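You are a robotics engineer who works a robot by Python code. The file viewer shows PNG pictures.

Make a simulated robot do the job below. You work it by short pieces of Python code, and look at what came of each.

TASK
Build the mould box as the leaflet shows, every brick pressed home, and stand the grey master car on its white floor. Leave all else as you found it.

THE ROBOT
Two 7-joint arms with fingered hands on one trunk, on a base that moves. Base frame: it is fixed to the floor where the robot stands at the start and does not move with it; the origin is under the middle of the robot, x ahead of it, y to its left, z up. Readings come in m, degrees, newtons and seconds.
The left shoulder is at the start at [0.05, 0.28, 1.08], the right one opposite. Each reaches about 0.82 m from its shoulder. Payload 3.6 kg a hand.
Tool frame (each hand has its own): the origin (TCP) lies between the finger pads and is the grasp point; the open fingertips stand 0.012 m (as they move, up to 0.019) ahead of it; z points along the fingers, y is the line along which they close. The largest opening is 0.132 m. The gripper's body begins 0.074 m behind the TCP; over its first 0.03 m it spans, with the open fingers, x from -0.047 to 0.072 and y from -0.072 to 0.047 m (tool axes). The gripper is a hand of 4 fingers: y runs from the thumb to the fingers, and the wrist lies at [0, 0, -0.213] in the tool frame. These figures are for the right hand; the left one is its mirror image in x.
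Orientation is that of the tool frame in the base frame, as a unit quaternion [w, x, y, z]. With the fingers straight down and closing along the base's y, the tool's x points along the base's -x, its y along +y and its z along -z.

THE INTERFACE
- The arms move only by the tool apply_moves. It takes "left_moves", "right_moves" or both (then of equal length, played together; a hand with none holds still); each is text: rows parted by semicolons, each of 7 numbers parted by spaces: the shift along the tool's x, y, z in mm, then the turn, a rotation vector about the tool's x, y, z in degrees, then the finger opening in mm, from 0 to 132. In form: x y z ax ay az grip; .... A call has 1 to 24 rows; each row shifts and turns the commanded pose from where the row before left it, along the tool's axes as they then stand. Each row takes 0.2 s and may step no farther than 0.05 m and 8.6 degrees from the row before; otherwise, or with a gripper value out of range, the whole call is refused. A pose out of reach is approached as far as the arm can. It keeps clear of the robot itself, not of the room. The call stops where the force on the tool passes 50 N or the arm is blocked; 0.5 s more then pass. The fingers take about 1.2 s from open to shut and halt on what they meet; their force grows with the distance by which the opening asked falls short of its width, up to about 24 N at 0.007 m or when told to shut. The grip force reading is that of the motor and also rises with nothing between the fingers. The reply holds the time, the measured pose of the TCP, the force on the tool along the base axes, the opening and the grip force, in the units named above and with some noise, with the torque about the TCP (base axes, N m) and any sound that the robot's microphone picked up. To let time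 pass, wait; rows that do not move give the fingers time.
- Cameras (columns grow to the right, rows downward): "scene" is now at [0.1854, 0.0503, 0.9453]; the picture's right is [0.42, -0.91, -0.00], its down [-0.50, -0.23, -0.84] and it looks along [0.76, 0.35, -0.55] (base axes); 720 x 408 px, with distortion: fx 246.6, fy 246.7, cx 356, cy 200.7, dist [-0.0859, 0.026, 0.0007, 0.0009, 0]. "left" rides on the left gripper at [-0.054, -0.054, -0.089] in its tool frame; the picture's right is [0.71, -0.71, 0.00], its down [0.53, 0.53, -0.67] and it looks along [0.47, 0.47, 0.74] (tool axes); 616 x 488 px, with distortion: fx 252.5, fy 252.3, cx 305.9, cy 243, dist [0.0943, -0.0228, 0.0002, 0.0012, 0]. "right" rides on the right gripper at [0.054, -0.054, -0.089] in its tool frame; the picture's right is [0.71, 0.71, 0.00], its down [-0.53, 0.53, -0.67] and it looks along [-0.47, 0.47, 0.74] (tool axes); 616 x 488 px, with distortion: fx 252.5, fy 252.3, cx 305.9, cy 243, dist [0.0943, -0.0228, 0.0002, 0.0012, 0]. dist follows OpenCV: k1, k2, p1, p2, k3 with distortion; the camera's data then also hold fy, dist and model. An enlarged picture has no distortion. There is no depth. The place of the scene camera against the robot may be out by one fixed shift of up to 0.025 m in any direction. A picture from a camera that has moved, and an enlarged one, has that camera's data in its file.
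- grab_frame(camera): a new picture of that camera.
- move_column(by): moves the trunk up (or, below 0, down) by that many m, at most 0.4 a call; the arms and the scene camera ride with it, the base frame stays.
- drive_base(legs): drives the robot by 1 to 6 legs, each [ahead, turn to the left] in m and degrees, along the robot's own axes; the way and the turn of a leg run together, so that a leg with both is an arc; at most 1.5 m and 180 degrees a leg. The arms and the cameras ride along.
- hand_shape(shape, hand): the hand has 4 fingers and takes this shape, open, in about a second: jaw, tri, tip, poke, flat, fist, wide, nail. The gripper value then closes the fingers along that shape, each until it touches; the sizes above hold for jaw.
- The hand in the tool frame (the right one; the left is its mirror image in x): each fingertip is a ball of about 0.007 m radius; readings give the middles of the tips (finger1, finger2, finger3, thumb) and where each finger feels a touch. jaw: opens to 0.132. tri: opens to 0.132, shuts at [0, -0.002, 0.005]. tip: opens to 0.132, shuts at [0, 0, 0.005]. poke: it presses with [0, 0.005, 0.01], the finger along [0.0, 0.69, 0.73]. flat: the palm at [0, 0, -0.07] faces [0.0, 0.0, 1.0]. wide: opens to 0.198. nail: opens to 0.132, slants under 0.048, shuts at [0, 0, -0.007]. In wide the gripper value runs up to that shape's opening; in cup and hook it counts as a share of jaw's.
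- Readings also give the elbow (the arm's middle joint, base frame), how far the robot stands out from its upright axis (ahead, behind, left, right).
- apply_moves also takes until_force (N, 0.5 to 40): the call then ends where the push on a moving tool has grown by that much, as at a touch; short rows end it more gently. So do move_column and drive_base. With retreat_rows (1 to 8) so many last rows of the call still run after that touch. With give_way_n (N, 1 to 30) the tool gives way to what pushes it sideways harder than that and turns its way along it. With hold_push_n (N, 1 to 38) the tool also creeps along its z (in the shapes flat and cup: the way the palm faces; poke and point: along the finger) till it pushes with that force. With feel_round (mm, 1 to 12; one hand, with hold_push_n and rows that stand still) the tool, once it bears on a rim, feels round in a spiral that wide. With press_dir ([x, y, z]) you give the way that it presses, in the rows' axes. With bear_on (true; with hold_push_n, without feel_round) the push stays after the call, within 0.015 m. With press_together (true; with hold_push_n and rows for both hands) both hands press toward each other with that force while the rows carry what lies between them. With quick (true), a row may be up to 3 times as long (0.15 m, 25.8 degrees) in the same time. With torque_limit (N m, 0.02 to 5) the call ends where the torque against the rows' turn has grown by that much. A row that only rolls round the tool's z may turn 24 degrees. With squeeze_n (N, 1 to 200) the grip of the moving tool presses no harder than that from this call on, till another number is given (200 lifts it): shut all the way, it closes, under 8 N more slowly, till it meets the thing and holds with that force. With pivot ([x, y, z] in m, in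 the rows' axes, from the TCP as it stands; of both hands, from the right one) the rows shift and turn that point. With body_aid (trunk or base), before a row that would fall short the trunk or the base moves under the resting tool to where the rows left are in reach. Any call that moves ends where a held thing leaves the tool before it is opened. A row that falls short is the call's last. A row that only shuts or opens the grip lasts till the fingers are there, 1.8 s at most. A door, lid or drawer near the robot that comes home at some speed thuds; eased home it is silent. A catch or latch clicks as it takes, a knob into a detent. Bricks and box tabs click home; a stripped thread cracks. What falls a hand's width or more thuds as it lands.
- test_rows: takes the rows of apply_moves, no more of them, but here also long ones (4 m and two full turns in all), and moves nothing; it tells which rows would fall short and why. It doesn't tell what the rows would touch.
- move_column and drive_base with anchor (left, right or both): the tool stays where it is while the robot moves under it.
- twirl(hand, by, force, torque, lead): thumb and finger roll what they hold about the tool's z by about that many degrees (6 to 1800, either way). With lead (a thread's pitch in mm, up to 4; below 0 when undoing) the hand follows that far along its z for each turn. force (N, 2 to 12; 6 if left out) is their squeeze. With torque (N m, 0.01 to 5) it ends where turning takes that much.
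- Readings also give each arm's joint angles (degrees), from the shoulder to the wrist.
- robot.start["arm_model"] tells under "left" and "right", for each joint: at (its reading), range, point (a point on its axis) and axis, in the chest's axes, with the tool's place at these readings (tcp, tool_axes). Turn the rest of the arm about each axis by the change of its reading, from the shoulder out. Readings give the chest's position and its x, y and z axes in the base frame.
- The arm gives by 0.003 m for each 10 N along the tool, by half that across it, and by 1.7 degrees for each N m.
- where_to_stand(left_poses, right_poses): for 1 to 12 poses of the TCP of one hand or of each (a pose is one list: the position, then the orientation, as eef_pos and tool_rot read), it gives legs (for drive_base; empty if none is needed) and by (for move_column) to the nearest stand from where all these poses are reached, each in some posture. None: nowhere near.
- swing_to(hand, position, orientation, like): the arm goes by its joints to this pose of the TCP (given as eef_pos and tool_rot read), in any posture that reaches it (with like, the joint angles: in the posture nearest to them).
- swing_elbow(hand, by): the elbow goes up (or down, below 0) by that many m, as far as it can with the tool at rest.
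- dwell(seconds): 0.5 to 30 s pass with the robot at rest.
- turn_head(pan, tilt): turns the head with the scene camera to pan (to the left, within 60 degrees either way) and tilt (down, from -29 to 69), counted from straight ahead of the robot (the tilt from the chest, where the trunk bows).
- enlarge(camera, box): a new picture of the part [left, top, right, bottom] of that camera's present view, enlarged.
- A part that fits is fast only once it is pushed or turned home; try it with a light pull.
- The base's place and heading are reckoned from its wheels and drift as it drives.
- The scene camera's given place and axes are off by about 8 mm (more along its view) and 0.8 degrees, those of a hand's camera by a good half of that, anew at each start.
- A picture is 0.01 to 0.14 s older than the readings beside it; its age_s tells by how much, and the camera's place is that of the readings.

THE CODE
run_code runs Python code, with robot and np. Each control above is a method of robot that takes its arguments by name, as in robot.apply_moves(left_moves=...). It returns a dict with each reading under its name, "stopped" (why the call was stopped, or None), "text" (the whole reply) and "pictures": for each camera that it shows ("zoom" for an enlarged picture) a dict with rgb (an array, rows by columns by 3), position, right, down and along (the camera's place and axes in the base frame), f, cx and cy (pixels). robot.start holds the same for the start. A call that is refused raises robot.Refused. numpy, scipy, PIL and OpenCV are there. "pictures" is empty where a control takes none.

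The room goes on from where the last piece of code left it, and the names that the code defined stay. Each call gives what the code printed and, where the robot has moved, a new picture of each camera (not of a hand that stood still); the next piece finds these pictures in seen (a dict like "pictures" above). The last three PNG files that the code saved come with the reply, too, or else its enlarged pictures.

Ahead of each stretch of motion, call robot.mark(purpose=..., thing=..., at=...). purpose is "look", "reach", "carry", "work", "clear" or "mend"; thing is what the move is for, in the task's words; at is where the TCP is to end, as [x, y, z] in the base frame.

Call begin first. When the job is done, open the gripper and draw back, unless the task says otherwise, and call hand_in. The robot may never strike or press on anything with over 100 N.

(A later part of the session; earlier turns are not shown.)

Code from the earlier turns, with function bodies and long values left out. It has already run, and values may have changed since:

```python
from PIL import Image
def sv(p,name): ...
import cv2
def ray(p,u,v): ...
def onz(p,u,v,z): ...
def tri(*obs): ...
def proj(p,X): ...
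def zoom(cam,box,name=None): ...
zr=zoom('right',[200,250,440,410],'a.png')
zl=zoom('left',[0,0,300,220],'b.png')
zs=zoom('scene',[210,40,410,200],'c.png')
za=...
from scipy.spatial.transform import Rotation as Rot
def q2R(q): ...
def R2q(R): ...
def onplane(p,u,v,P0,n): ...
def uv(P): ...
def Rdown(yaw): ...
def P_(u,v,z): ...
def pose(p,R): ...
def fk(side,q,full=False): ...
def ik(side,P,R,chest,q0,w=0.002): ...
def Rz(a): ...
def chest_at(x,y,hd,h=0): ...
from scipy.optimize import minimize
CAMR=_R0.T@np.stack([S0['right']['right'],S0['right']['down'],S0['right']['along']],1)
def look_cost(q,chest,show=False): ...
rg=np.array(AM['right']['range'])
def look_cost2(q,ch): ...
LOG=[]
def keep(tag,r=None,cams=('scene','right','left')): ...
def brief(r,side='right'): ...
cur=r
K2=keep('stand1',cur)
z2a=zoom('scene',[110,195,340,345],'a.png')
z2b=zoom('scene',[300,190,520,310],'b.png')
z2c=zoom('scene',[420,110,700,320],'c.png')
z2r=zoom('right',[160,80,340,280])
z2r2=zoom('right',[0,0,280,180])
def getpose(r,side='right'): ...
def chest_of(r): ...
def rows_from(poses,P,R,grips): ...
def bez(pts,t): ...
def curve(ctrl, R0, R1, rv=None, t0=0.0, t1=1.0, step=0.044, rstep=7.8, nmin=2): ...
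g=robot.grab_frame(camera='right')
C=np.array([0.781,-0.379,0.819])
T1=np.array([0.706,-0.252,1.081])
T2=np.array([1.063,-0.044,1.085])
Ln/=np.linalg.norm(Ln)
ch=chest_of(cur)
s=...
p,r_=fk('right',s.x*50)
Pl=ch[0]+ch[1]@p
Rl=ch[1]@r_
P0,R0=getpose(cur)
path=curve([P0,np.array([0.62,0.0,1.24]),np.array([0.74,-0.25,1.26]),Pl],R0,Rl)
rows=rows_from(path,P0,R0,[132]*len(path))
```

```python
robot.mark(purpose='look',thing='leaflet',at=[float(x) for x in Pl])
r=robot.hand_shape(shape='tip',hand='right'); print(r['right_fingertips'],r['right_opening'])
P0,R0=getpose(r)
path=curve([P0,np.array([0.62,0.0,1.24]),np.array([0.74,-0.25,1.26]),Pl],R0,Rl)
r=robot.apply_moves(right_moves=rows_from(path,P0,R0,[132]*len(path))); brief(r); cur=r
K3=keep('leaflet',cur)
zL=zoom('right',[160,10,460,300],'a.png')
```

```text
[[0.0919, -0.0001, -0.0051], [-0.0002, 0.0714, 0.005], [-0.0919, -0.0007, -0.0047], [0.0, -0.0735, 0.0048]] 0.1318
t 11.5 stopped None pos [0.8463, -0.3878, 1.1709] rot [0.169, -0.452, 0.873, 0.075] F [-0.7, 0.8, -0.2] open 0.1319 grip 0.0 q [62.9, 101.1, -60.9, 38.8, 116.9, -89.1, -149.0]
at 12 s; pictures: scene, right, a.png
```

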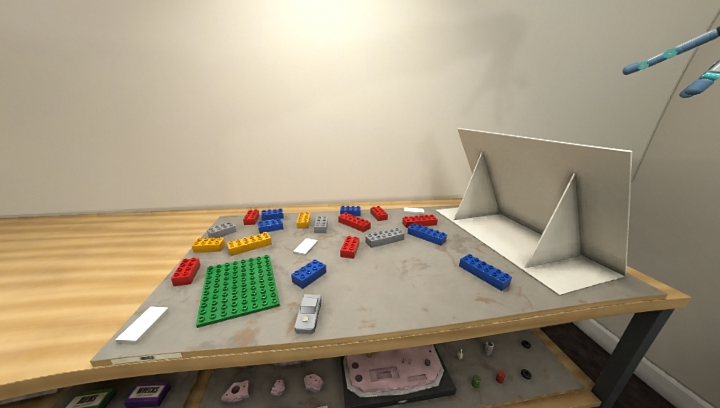

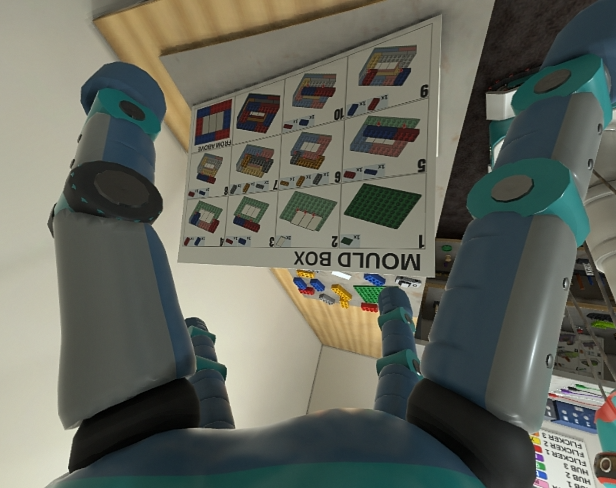

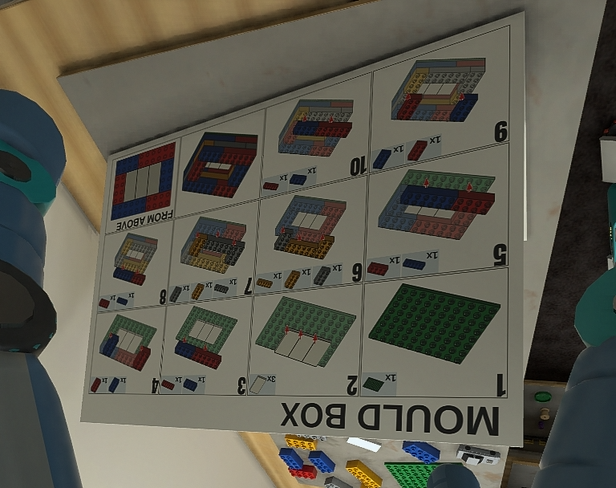

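```python
def rays_dir(p,uvs):
    return np.array([ray(p,u,v)[1] for u,v in uvs])
cornz=np.float32([(523,447),(81,423),(108,158),(524,11)])
LW,LH=0.42,0.30
Hl=cv2.getPerspectiveTransform(np.float32([(0,0),(LW,0),(LW,LH),(0,LH)]),cornz)
def leaf_dirs(xs,ys):
    X,Y=np.meshgrid(xs,ys); q=np.stack([X,Y,np.ones_like(X)],-1)@Hl.T; u=q[...,0]/q[...,2]; v=q[...,1]/q[...,2]
    d=((u-zL['cx'])/zL['f'])[...,None]*zL['right']+((v-zL['cy'])/zL['f'])[...,None]*zL['down']+zL['along']
    return d
PAN={}
def panel(x0,x1,y0,y1,ppm=8000,N=4):
    xs=np.arange(x0,x1,1/ppm); ys=np.arange(y0,y1,1/ppm); d=leaf_dirs(xs,ys)
    full=K3['right']; e=proj(full,full['position']+d[::20,::20].reshape(-1,3))
    box=[float(e[:,0].min()-2),float(e[:,1].min()-2),float(e[:,0].max()+2),float(e[:,1].max()+2)]
    acc=0
    for k in range(N):
        z=zoom('right',[int(box[0]),int(box[1]),int(box[2])+1,int(box[3])+1])
        m=proj(z,z['position']+d.reshape(-1,3)).reshape(*d.shape[:2],2).astype(np.float32)
        acc=acc+cv2.remap(z['rgb'],m[...,0],m[...,1],cv2.INTER_CUBIC).astype(float)
    im=acc/N; im=np.clip((im/150)**0.75*255,0,255).astype(np.uint8)
    return im
xb=[0.008,0.109,0.21,0.311,0.412]; yb=[0.028,0.117,0.205,0.294]
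for j in range(3):
    for i in range(4):
        PAN[j*4+i+1]=panel(xb[i]-.002,xb[i]+.103,yb[j]-.003,yb[j]+.091)
def mos(ks,name):
    ims=[PAN[k] for k in ks]; h=min(i.shape[0] for i in ims); w=min(i.shape[1] for i in ims); ims=[i[:h,:w] for i in ims]
    Image.fromarray(np.vstack([np.hstack(ims[:2]),np.hstack(ims[2:])])).save(name)
mos([1,2,3,4],'a.png');mos([5,6,7,8],'b.png');mos([9,10,11,12],'c.png')
```

```text
at 12 s; pictures: a.png, b.png, c.png
```

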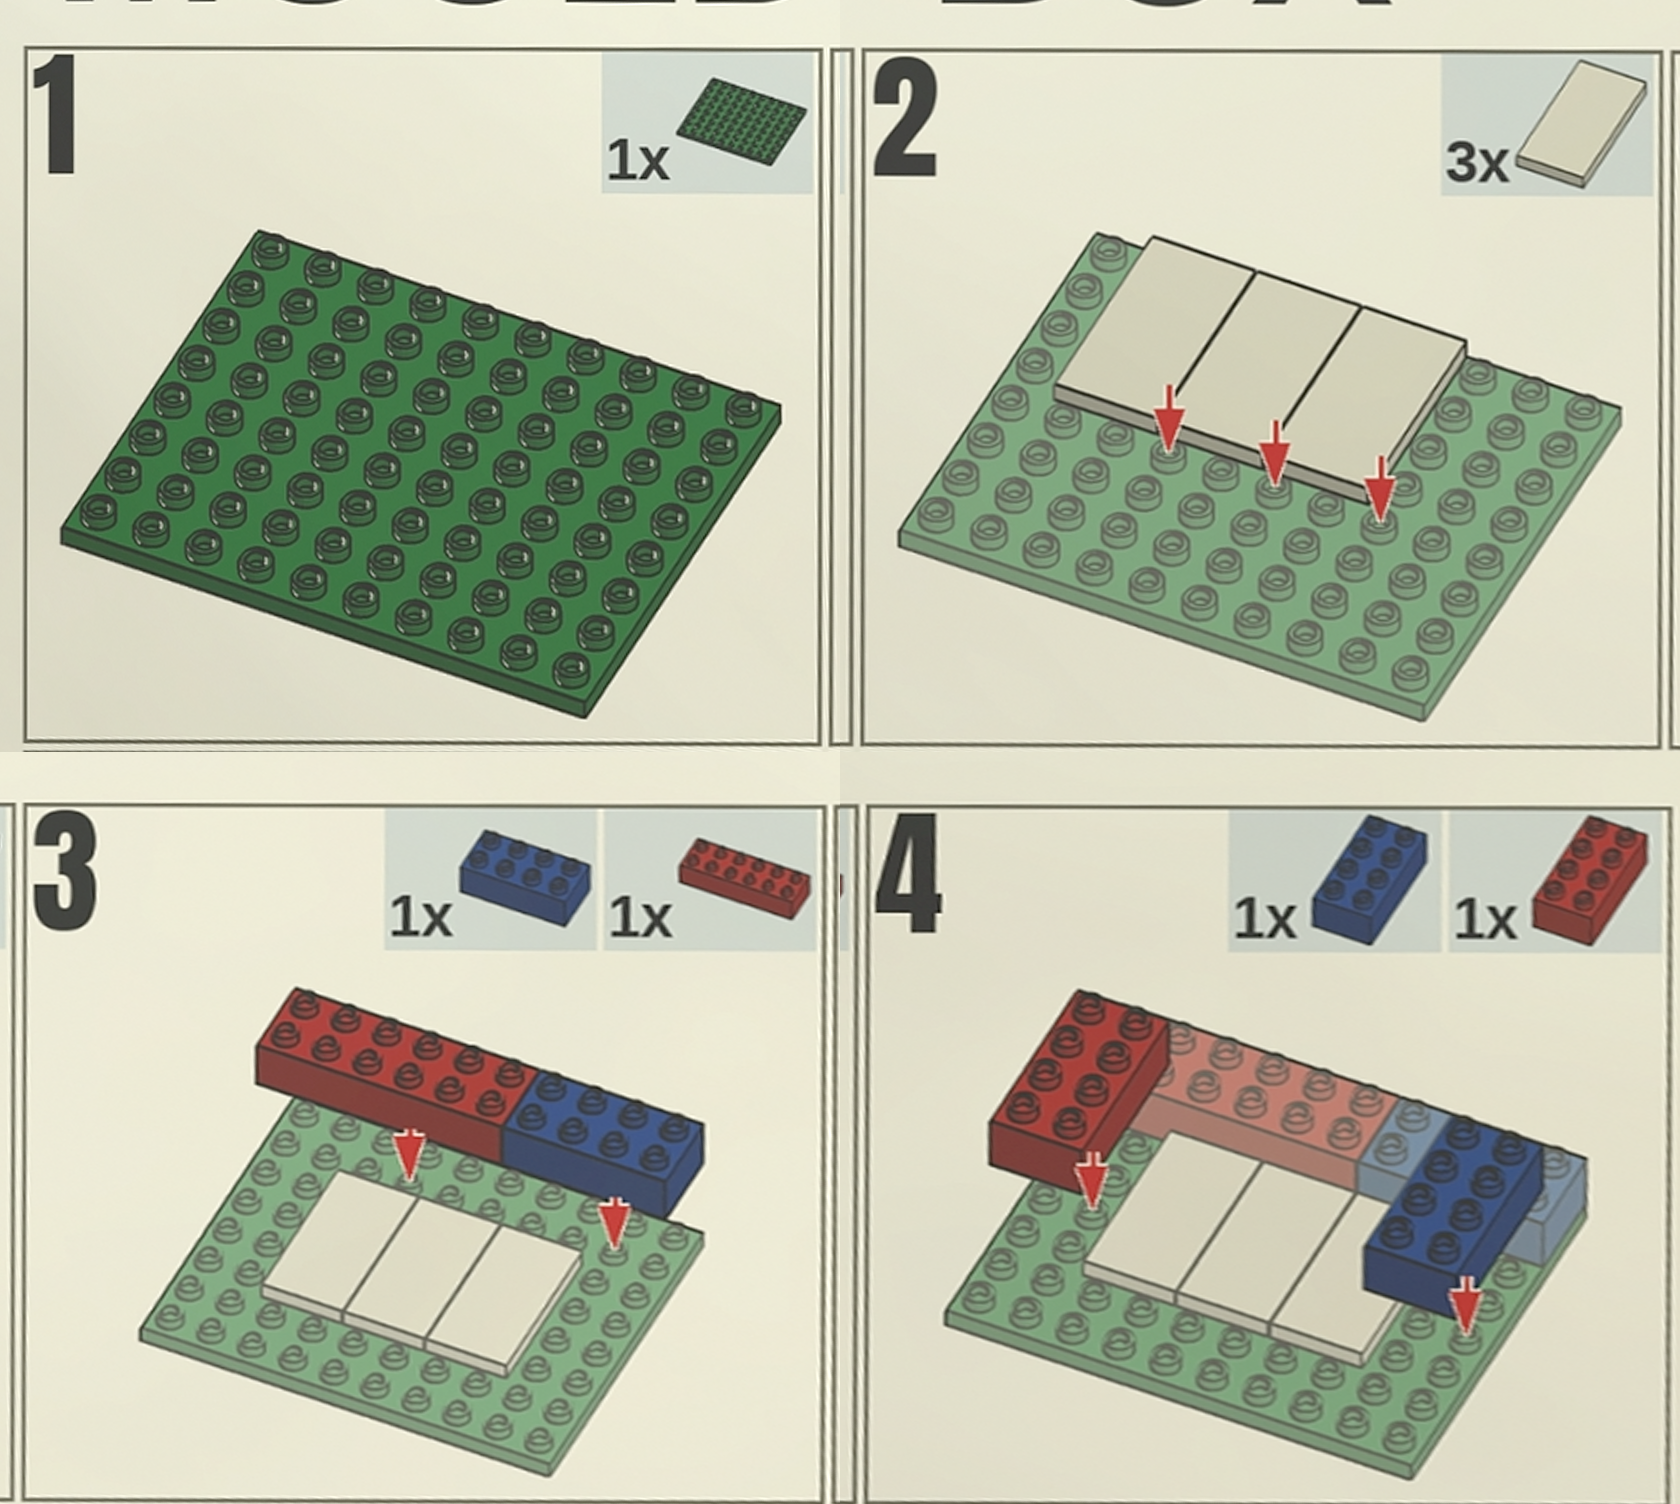

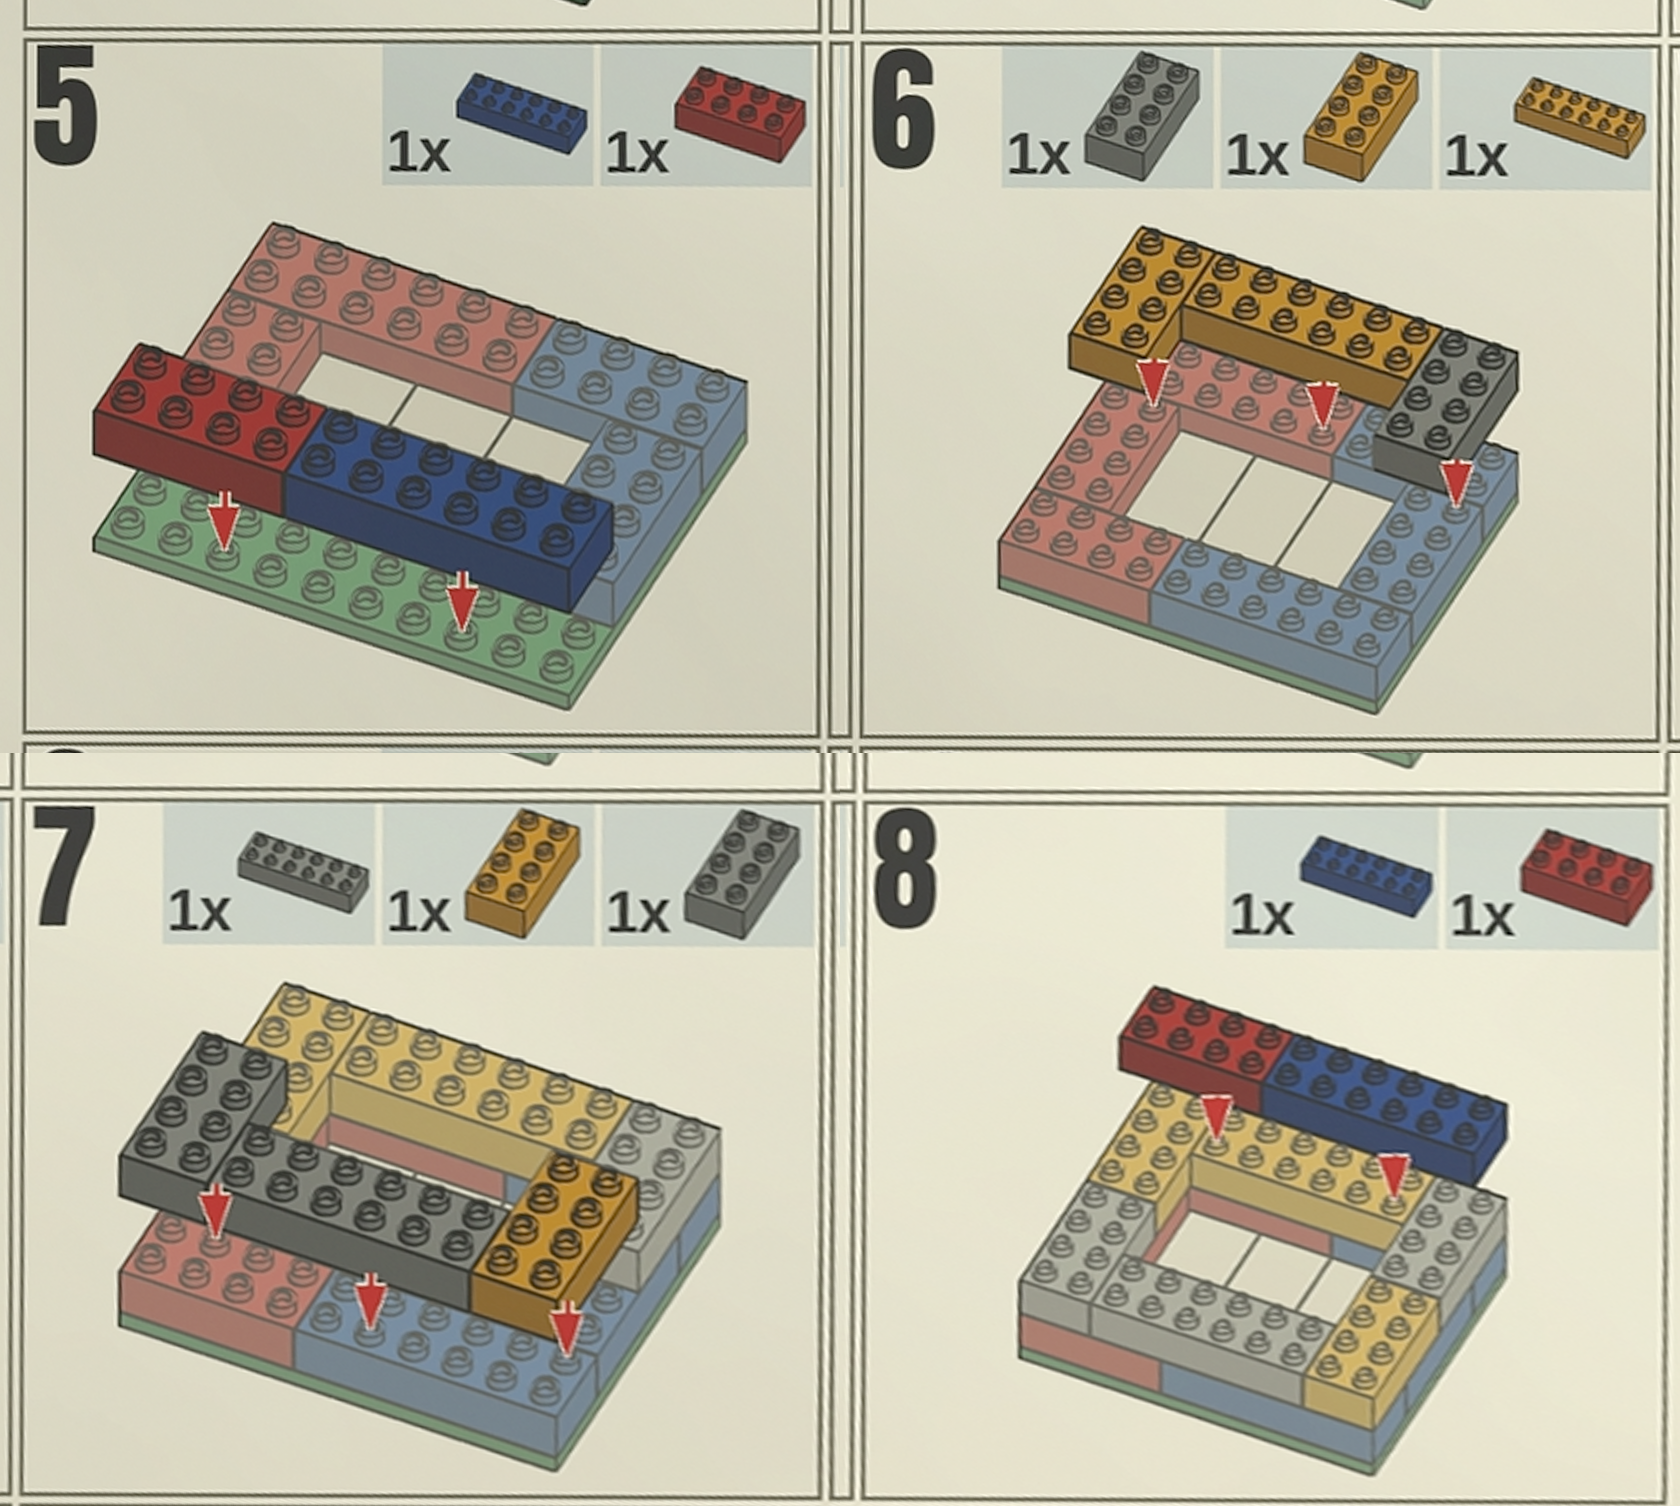

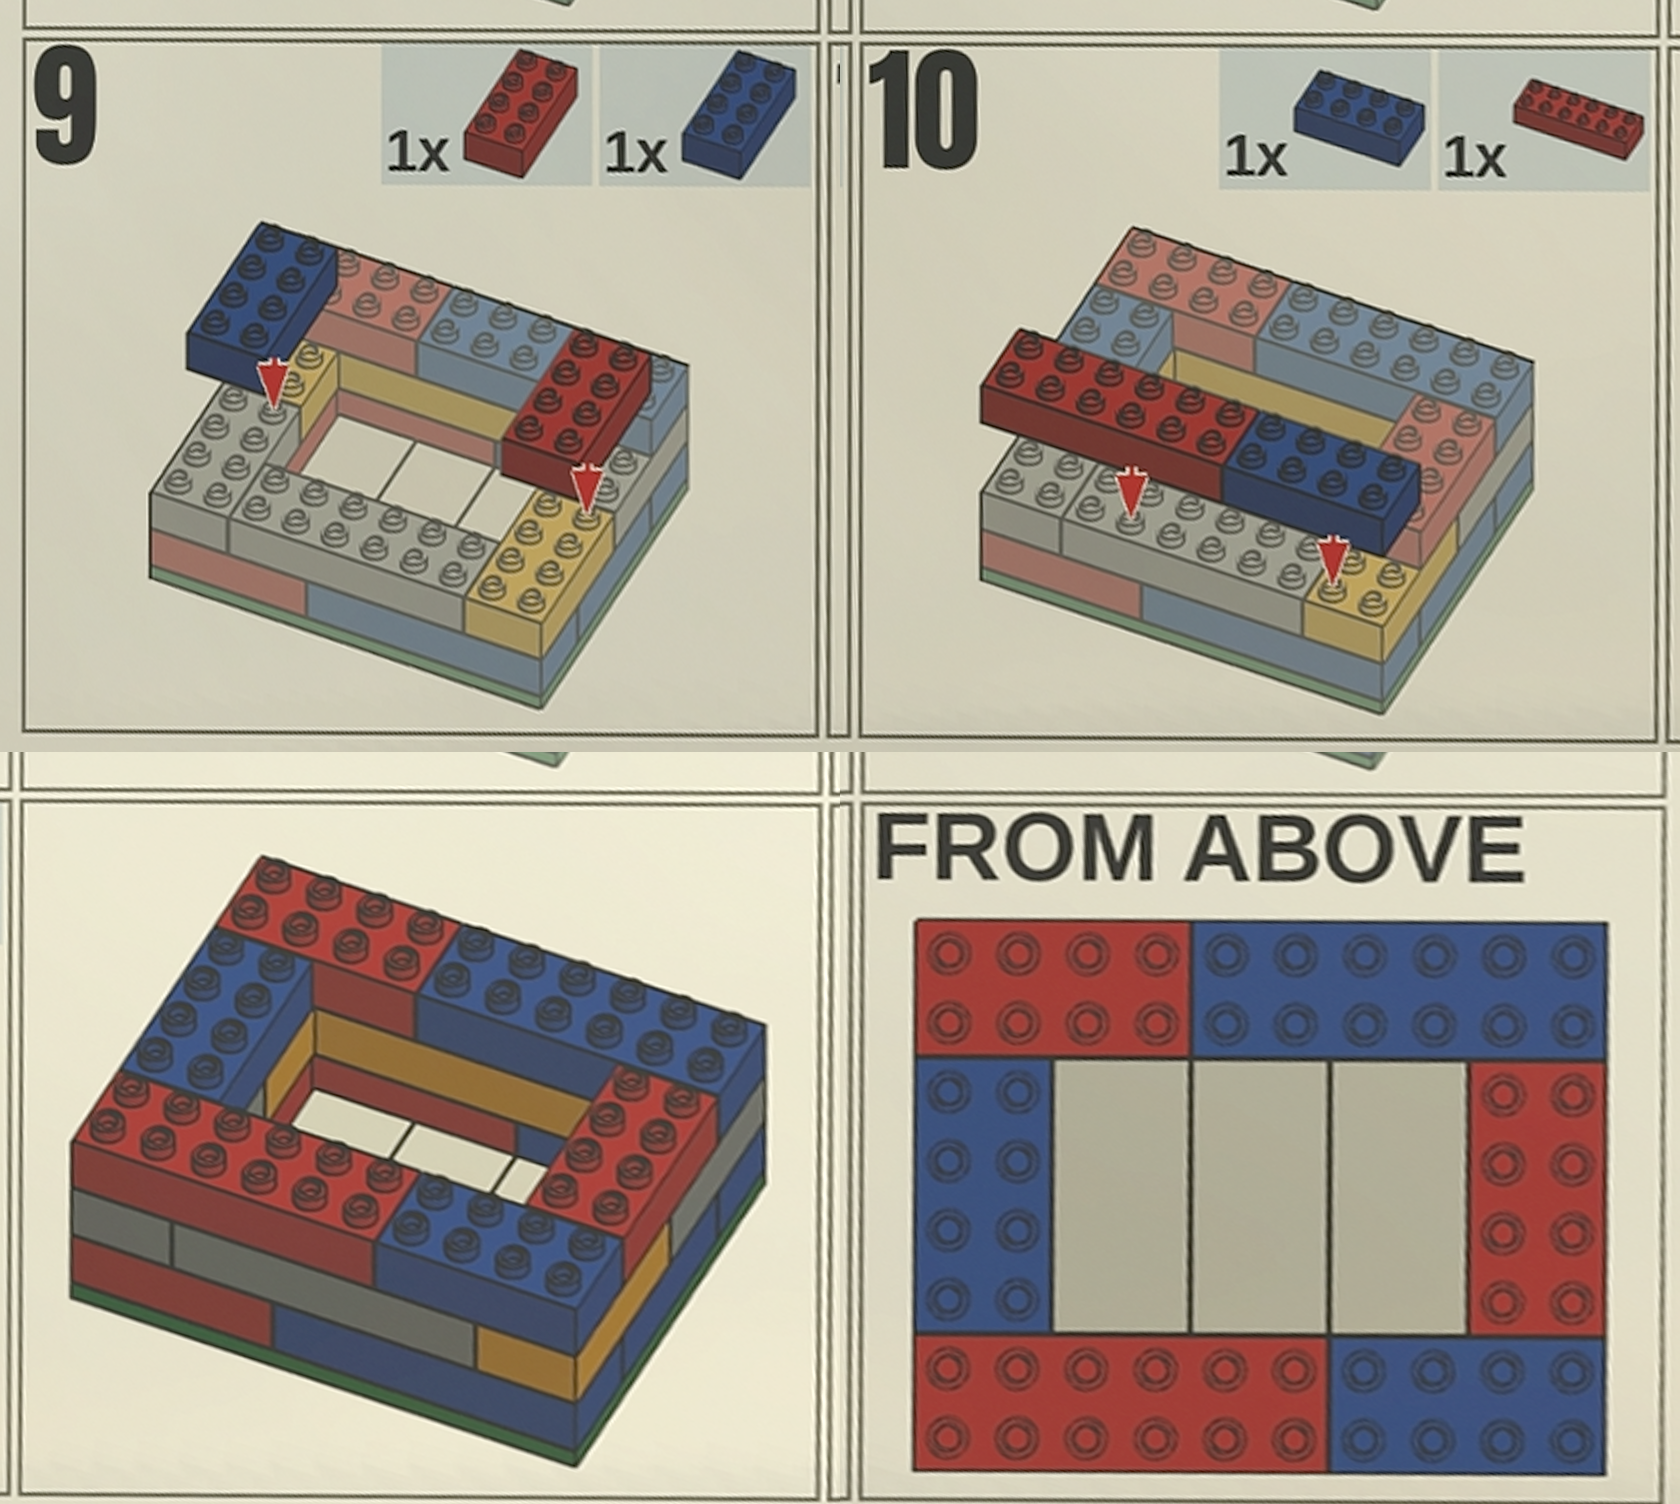

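```python
import time
for k in range(4):
    p=robot.grab_frame(camera='right')['pictures']['right']; print(p['position'],p['right'],p['along'])
P,R=getpose(cur); print(R.T@(K3['right']['position']-P))
for tag,r,o in LOG:
    P,R=getpose(r); p=o['right']; print(tag,R.T@(p['position']-P),np.degrees(Rot.from_matrix(R.T@np.stack([p['right'],p['down'],p['along']],1)@CAMR.T).as_rotvec()))
quads={'R4a':(z2a,[(222,221),(272,217),(305,167),(256,170)]),'Y4a':(z2a,[(284,131),(369,129),(376,114),(293,117)]),
'Y6':(z2a,[(388,138),(500,114),(496,101),(381,123)]),'G4a':(z2a,[(334,99),(406,82),(398,72),(327,90)]),
'R4b':(z2a,[(426,64),(455,63),(469,40),(441,41)]),'B4b':(z2a,[(478,52),(533,48),(531,38),(474,42)]),
'B4c':(z2a,[(469,83),(532,74),(528,63),(465,71)]),'Y4b':(z2a,[(568,70),(597,69),(601,46),(574,47)]),
'G4b':(z2a,[(613,84),(644,84),(647,58),(619,58)]),'T4b':(z2a,[(558,150),(588,152),(621,116),(594,113)]),
'B4a':(z2a,[(552,202),(583,219),(644,181),(612,168)]),'T4a':(z2a,[(58,398),(118,400),(213,305),(160,302)]),
'P':(z2a,[(290,349),(521,285),(497,160),(325,190)]),
'R4c':(z2b,[(131,197),(174,199),(191,159),(153,157)]),'G6':(z2b,[(227,168),(335,147),(311,132),(210,151)]),
'R6a':(z2b,[(125,97),(204,120),(227,110),(148,87)]),'B4d':(z2b,[(131,72),(195,72),(197,62),(134,62)]),
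'R4d':(z2b,[(250,89),(280,86),(252,62),(226,65)]),'T4c':(z2b,[(333,76),(397,80),(394,69),(332,66)]),
'R6b':(z2b,[(338,109),(440,103),(424,89),(326,95)]),'B6b':(z2b,[(345,128),(455,163),(470,150),(363,116)]),
'B6a':(z2b,[(513,230),(660,312),(690,293),(547,218)])}
ZB=0.816
INIT={}
for k,(p,q) in quads.items():
    h=0.0064 if k[0] in 'TP' else 0.0192
    X=np.array([onz(p,*c,ZB+h) for c in q]); e1=(X[1]-X[0]+X[2]-X[3])/2; e2=(X[3]-X[0]+X[2]-X[1])/2
    if np.linalg.norm(e1)<np.linalg.norm(e2): e1,e2=e2,e1
    INIT[k]=(X.mean(0),np.degrees(np.arctan2(e1[1],e1[0])))
    print(k,X.mean(0)[:2],uv(X.mean(0))[:2],round(INIT[k][1]),np.round([np.linalg.norm(e1)*1e3,np.linalg.norm(e2)*1e3],1))
```

```text
[ 0.8412 -0.4852  1.2338] [-0.9533 -0.1307 -0.2723] [ 0.0366  0.8451 -0.5333]
[ 0.8412 -0.4852  1.2338] [-0.9533 -0.1307 -0.2723] [ 0.0366  0.8451 -0.5333]
[ 0.8412 -0.4852  1.2338] [-0.9533 -0.1307 -0.2723] [ 0.0366  0.8451 -0.5333]
[ 0.8412 -0.4852  1.2338] [-0.9533 -0.1307 -0.2723] [ 0.0366  0.8451 -0.5333]
[ 0.0543 -0.0538 -0.0874]
raised [ 0.0518 -0.0525 -0.0894] [0.0063 0.0766 0.0546]
stand1 [ 0.0516 -0.0549 -0.0885] [-0.0405  0.2088 -0.0899]
leaflet [ 0.0543 -0.0538 -0.0874] [ 0.0674  0.1009 -0.2018]
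R4a [0.5751 0.5084] [-0.2648  0.7205] 29 [65.8 35.2]
Y4a [0.6754 0.5443] [-0.2618  0.827 ] -73 [75.  27.8]
Y6 [0.707  0.4484] [-0.1609  0.8216] -50 [98.4 30.7]
G4a [0.7484 0.5689] [-0.2582  0.9039] -39 [66.7 29.3]
R4b [0.8461 0.5434] [-0.1989  0.9857] 23 [68.5 32.3]
B4b [0.8798 0.4906] [-0.1375  0.9979] -65 [64.5 33.8]
B4c [0.8089 0.4535] [-0.1287  0.9184] -57 [65.  32.2]
Y4b [0.8686 0.3801] [-0.0386  0.9473] 20 [65.2 31.6]
G4b [0.8485 0.3165] [0.0133 0.9055] 17 [66.9 32.2]
T4b [0.7377 0.3138] [-0.0244  0.8013] -3 [69.1 27.9]
B4a [0.6371 0.2604] [-0.0112  0.6882] -26 [59.4 33.4]
T4a [0.4521 0.4644] [-0.2685  0.5899] 14 [65.4 34.1]
P [0.5741 0.3781] [-0.1437  0.6723] 38 [162.9 129.9]
R4c [0.755 0.208] [0.0805 0.779 ] 1 [60.3 30.3]
G6 [0.8186 0.1347] [0.1718 0.8116] -55 [93.5 30.2]
R6a [0.8857 0.2316] [0.106  0.9093] -111 [87.4 30. ]
B4d [0.9682 0.2634] [0.1063 0.9978] -76 [64.3 27.2]
R4d [0.9681 0.1743] [0.1892 0.9653] 32 [65.  29.3]
T4c [1.0333 0.0667] [0.3132 0.9869] -85 [63.9 29. ]
R6b [0.9403 0.0491] [0.2958 0.8939] -68 [96.  31.6]
B6b [0.8636 0.0302] [0.2856 0.8156] -117 [94.8 29.8]
B6a [ 0.7211 -0.0809] [0.3373 0.6425] -135 [93.9 32. ]
at 12 s; pictures: none, as the robot has not moved
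```

```python
src='''
import numpy as np, cv2
from scipy.spatial.transform import Rotation as Rot
from scipy.optimize import least_squares
from scipy.ndimage import map_coordinates
DIM=dict(pitch=0.016,gap=0.0002,hb=0.0192,ht=0.0064,hp=0.0064,sr=0.0048,si=0.0031,sh=0.0034)
def T_(p,R):
    T=np.eye(4);T[:3,:3]=R;T[:3,3]=p;return T
def inv(T): return T_(-T[:3,:3].T@T[:3,3],T[:3,:3].T)
def xf(T,X): return np.asarray(X)@T[:3,:3].T+T[:3,3]
def dT(v): return T_(v[:3],Rot.from_rotvec(v[3:6]).as_matrix())
def yawT(p,yaw): return T_(p,Rot.from_euler('z',yaw,degrees=True).as_matrix())
def yaw_of(T): return float(np.degrees(np.arctan2(T[1,0],T[0,0])))
def camT(p): 
    R=np.stack([p['right'],p['down'],p['along']],1); u,_,vt=np.linalg.svd(R); return T_(p['position'],u@vt)
def pc(p,Xc):
    x=Xc[:,0]/Xc[:,2];y=Xc[:,1]/Xc[:,2]
    if p.get('dist') is not None:
        k1,k2,p1,p2,k3=p['dist'];r2=x*x+y*y;c=1+k1*r2+k2*r2*r2+k3*r2**3
        x,y=x*c+2*p1*x*y+p2*(r2+2*x*x),y*c+p1*(r2+2*y*y)+2*p2*x*y
    return np.stack([p['f']*x+p['cx'],p.get('fy',p['f'])*y+p['cy']],-1)
def size(name):
    D=DIM
    if name=='P': nx,ny,h=10,8,D['hp']
    elif name[0]=='T': nx,ny,h=4,2,D['ht']
    else: nx,ny,h=int(name[1]),2,D['hb']
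    return nx,ny,np.array([nx*D['pitch']-D['gap'],ny*D['pitch']-D['gap'],h])
def studs(name):
    if name[0]=='T': return np.zeros((0,3))
    nx,ny,s=size(name)
    return np.array([[(i-(nx-1)/2)*DIM['pitch'],(j-(ny-1)/2)*DIM['pitch'],s[2]] for i in range(nx) for j in range(ny)])
def samples(name,c,ds=0.0025,ns=14):
    """edge samples in the part's frame; c: camera in that frame. kinds: 0 top,1 upright,2 bottom,3 stud outline,4 stud bore"""
    nx,ny,s=size(name); a,b,h=s[0]/2,s[1]/2,s[2]; X=[];Tn=[];K=[]
    cs=np.array([[-a,-b],[a,-b],[a,b],[-a,b]]); nr=np.array([[0,-1],[1,0],[0,1],[-1,0]])
    vis=[(c[:2]-cs[i])@nr[i]>0 for i in range(4)]
    def line(p,q,k):
        L=np.linalg.norm(q-p); n=max(2,int(L/ds)); m=min(0.0015,L*.25)/L
        for t in np.linspace(m,1-m,n): X.append(p+t*(q-p));Tn.append((q-p)/L);K.append(k)
    for i in range(4):
        p,q=cs[i],cs[(i+1)%4]
        line(np.r_[p,h],np.r_[q,h],0)
        if vis[i]: line(np.r_[p,0],np.r_[q,0],2)
        if vis[i] or vis[i-1]: line(np.r_[p,0],np.r_[p,h],1)
    for st in studs(name):
        d=c[:2]-st[:2]; a0=np.arctan2(d[1],d[0])
        for t in np.linspace(0,2*np.pi,ns,endpoint=False):
            e=np.array([np.cos(a0+t),np.sin(a0+t),0]); tn=np.array([-e[1],e[0],0])
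            X.append(st+e*DIM['sr']+[0,0,DIM['sh']]);Tn.append(tn);K.append(3 if np.cos(t)<0.1 else 5)
            X.append(st+e*DIM['si']+[0,0,DIM['sh']]);Tn.append(tn);K.append(4)
            if np.cos(t)>0.3: X.append(st+e*DIM['sr']);Tn.append(tn);K.append(6)
    return np.array(X),np.array(Tn),np.array(K)
def hit_box(o,X,lo,hi):
    d=X-o; d=np.where(abs(d)<1e-12,1e-12,d); t1=(lo-o)/d;t2=(hi-o)/d
    tn=np.minimum(t1,t2).max(1);tf=np.maximum(t1,t2).min(1)
    return (tn<tf)&(tn<1)&(tf>0)
def hit_caps(o,X,a,b,r):
    out=np.zeros(len(X),bool); d=X-o; L=np.linalg.norm(d,axis=1); d=d/L[:,None]
    for t in np.linspace(0,1,max(2,int(np.linalg.norm(b-a)/0.003))):
        c=a+t*(b-a)-o; s=np.clip(d@c,0,L); out|=np.linalg.norm(d*s[:,None]-c,axis=1)<r
    return out
def visible(Xw,o,world,own,caps=(),margin=0.0004):
    ok=np.ones(len(Xw),bool)
    for nm,T in world.items():
        Ti=inv(T); ol=xf(Ti,o); Xl=xf(Ti,Xw); nx,ny,s=size(nm)
        m=-0.0003 if nm==own else margin
        lo=np.array([-s[0]/2-m,-s[1]/2-m,0.0003]);hi=np.array([s[0]/2+m,s[1]/2+m,s[2]-0.0003 if (nm==own or nm=='P') else s[2]+m*.0-0.0002])
        near=hit_box(ol,Xl,lo-0.002,hi+0.006)&ok
        if not near.any(): continue
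        idx=np.where(near)[0]; Xn=Xl[idx]
        bad=hit_box(ol,Xn,lo,hi)
        st=studs(nm)
        if len(st):
            d=Xn-ol
            for zz in (s[2]+DIM['sh']-0.0003,s[2]+DIM['sh']*.5,s[2]+0.0003):
                t=(zz-ol[2])/d[:,2]; q=ol[:2]+t[:,None]*d[:,:2]
                dd=np.linalg.norm(q[:,None]-st[None,:,:2],axis=2)
                own_st=np.linalg.norm(Xn[:,None,:2]-st[None,:,:2],axis=2)<DIM['sr']+1e-5 if nm==own else np.zeros(dd.shape,bool)
                bad|=((dd<DIM['sr']+0.0005)&~own_st).any(1)&(t<1)&(t>0)
        ok[idx[bad]]=False
    for a,b,r in caps: ok&=~hit_caps(o,Xw,a,b,r)
    return ok
def prep(p):
    if '_g' not in p:
        im=np.sqrt(p['rgb'].astype(np.float32)/255+0.01); p['_g']=cv2.GaussianBlur(im,(0,0),0.8)
    return p['_g']
def search(p,uv,nrm,rng,thr=0.006):
    g=prep(p); ts=np.arange(-rng-1,rng+1.01,0.5)
    q=uv[:,None,:]+ts[None,:,None]*nrm[:,None,:]; tn=np.stack([-nrm[:,1],nrm[:,0]],1)
    v=0
    for k in (-1.2,0,1.2):
        qq=(q+k*tn[:,None,:]).astype(np.float32); v=v+cv2.remap(g,qq[...,0],qq[...,1],cv2.INTER_LINEAR,borderMode=cv2.BORDER_REPLICATE)/3
    gr=np.linalg.norm(v[:,2:]-v[:,:-2],axis=2); t=ts[1:-1]
    pk=np.zeros_like(gr); pk[:,1:-1]=np.where((gr[:,1:-1]>=gr[:,2:])&(gr[:,1:-1]>gr[:,:-2]),gr[:,1:-1],0)
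    sc=np.sqrt(pk)*np.exp(-0.5*(t/(rng*0.9))**2); i=np.clip(sc.argmax(1),1,len(t)-2); n=np.arange(len(i))
    a,b,c=gr[n,i-1],gr[n,i],gr[n,i+1]; off=np.clip(0.5*(a-c)/(a-2*b+c-1e-9),-1,1)
    return t[i]+off*0.5,(pk[n,i]>thr),pk[n,i]
def measure(p,Tc,world,name,rng_mm,caps=(),kinds=(0,1,2,3,4,5,6),rmin=2.0,rmax=25):
    T=world[name]; X,Tn,K=samples(name,xf(inv(T),Tc[:3,3])); m=np.isin(K,kinds); X,Tn,K=X[m],Tn[m],K[m]
    M=inv(Tc)@T; Xc=xf(M,X); front=Xc[:,2]>0.02
    X,Tn,K,Xc=X[front],Tn[front],K[front],Xc[front]
    if len(X)==0: return None
    uv=pc(p,Xc); H,W=p['rgb'].shape[:2]
    ok=(uv[:,0]>4)&(uv[:,0]<W-5)&(uv[:,1]>4)&(uv[:,1]<H-5)&(np.hypot(Xc[:,0],Xc[:,1])<2*Xc[:,2])
    if ok.sum()==0: return None
    X,Tn,K,Xc,uv=X[ok],Tn[ok],K[ok],Xc[ok],uv[ok]
    ok=visible(xf(T,X),Tc[:3,3],world,name,caps)
    if ok.sum()<3: return None
    X,Tn,K,Xc,uv=X[ok],Tn[ok],K[ok],Xc[ok],uv[ok]
    t=pc(p,xf(M,X+Tn*1e-4))-uv; t/=np.linalg.norm(t,axis=1)[:,None]; nrm=np.stack([-t[:,1],t[:,0]],1)
    ppm=p['f']/np.median(Xc[:,2])/1000; rng=float(np.clip(rng_mm*ppm,rmin,rmax))
    off,good,st=search(p,uv,nrm,rng)
    return dict(p=p,name=name,X=X[good],n=nrm[good],uv=(uv+off[:,None]*nrm)[good],K=K[good],ppm=ppm,nall=len(X),st=st[good])
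KW=np.array([1,1,0.6,0.6,0.45,0.3,0.3])
def resid(m,M): return np.sum((pc(m['p'],xf(M,m['X']))-m['uv'])*m['n'],1)
def overlay(p,Tc,world,names=None,caps=(),scale=1,kinds=(0,1,2,3,5)):
    im=cv2.resize(p['rgb'],None,fx=scale,fy=scale,interpolation=cv2.INTER_CUBIC).copy()
    for nm in (names or world):
        T=world[nm]; X,Tn,K=samples(nm,xf(inv(T),Tc[:3,3]),ds=0.002); X=X[np.isin(K,kinds)]; Xw=xf(T,X); Xc=xf(inv(Tc),Xw)
        ok=(Xc[:,2]>0.02)&(np.hypot(Xc[:,0],Xc[:,1])<2*Xc[:,2])
        if not ok.any(): continue
        Xw,Xc=Xw[ok],Xc[ok]; ok=visible(Xw,Tc[:3,3],world,nm,caps)
        for u,v in pc(p,Xc[ok]): cv2.circle(im,(int(((u+.5)*scale-.5)*16),int(((v+.5)*scale-.5)*16)),14,(255,0,255),-1,cv2.LINE_AA,4)
    return im
'''
open('vis.py','w').write(src); exec(src)
W={k:yawT(np.r_[v[0][:2],ZB],v[1]) for k,v in INIT.items()}
def fit_planar(name,pics,W,rngs=(4,3,2,1.2,0.8),Tcs=None,caps=(),kinds=(0,1,2,3)):
    Tcs=Tcs or [camT(p) for p in pics]
    for it,rg_ in enumerate(rngs):
        ms=[(measure(p,Tc,W,name,rg_,caps,kinds=(0,1,2) if rg_>1.5 else kinds),Tc) for p,Tc in zip(pics,Tcs)]; ms=[(m,inv(Tc)) for m,Tc in ms if m is not None and len(m['X'])]
        if not ms: return None
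        T0=W[name]
        def f(v): return np.r_[np.concatenate([resid(m,Ti@T0@dT(np.r_[v[0]*1e-3,v[1]*1e-3,0,0,0,np.radians(v[2])]))*KW[m['K']] for m,Ti in ms]),v*0.02]
        s=least_squares(f,np.zeros(3),loss='cauchy',f_scale=max(0.6,rg_*0.5)); v=s.x
        W[name]=T0@dT(np.r_[v[0]*1e-3,v[1]*1e-3,0,0,0,np.radians(v[2])])
    return np.median(abs(s.fun)),len(s.fun)
t=time.time()
for k in W: print(k,fit_planar(k,[z2a,z2b],W),end='; ')
print(time.time()-t)
Image.fromarray(overlay(z2a,camT(z2a),W,scale=2)).save('a.png');Image.fromarray(overlay(z2b,camT(z2b),W,scale=2)).save('b.png')
Image.fromarray(np.hstack([overlay(z2r,camT(z2r),W),overlay(z2r2,camT(z2r2),W)])).save('c.png')
```

```text
R4a (np.float64(0.20698998958351436), 183); Y4a (np.float64(0.22508714480934014), 171); Y6 (np.float64(0.2897277478026091), 233); G4a (np.float64(0.28597434504371416), 164); R4b (np.float64(0.18968221096654542), 182); B4b (np.float64(0.344490115061867), 163); B4c (np.float64(0.3493327649510286), 173); Y4b (np.float64(0.24966591741352712), 305); G4b (np.float64(0.2218144070356578), 360); T4b (np.float64(0.25439089070503884), 208); B4a (np.float64(0.2472385729814053), 304); T4a (np.float64(0.37540096250853633), 117); P (np.float64(0.4004076791165655), 802); R4c (np.float64(0.20075656073122441), 303); G6 (np.float64(0.18483892107338418), 232); R6a (np.float64(0.17370013540642293), 339); B4d (np.float64(0.21235356893287732), 220); R4d (np.float64(0.19659852741893913), 176); T4c (np.float64(0.2899932219473788), 120); R6b (np.float64(0.20674999467122382), 209); B6b (np.float64(0.31258900125842715), 230); B6a (np.float64(0.3323206812998479), 233); 6.909292221069336
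at 12 s; pictures: a.png, b.png, c.png
```

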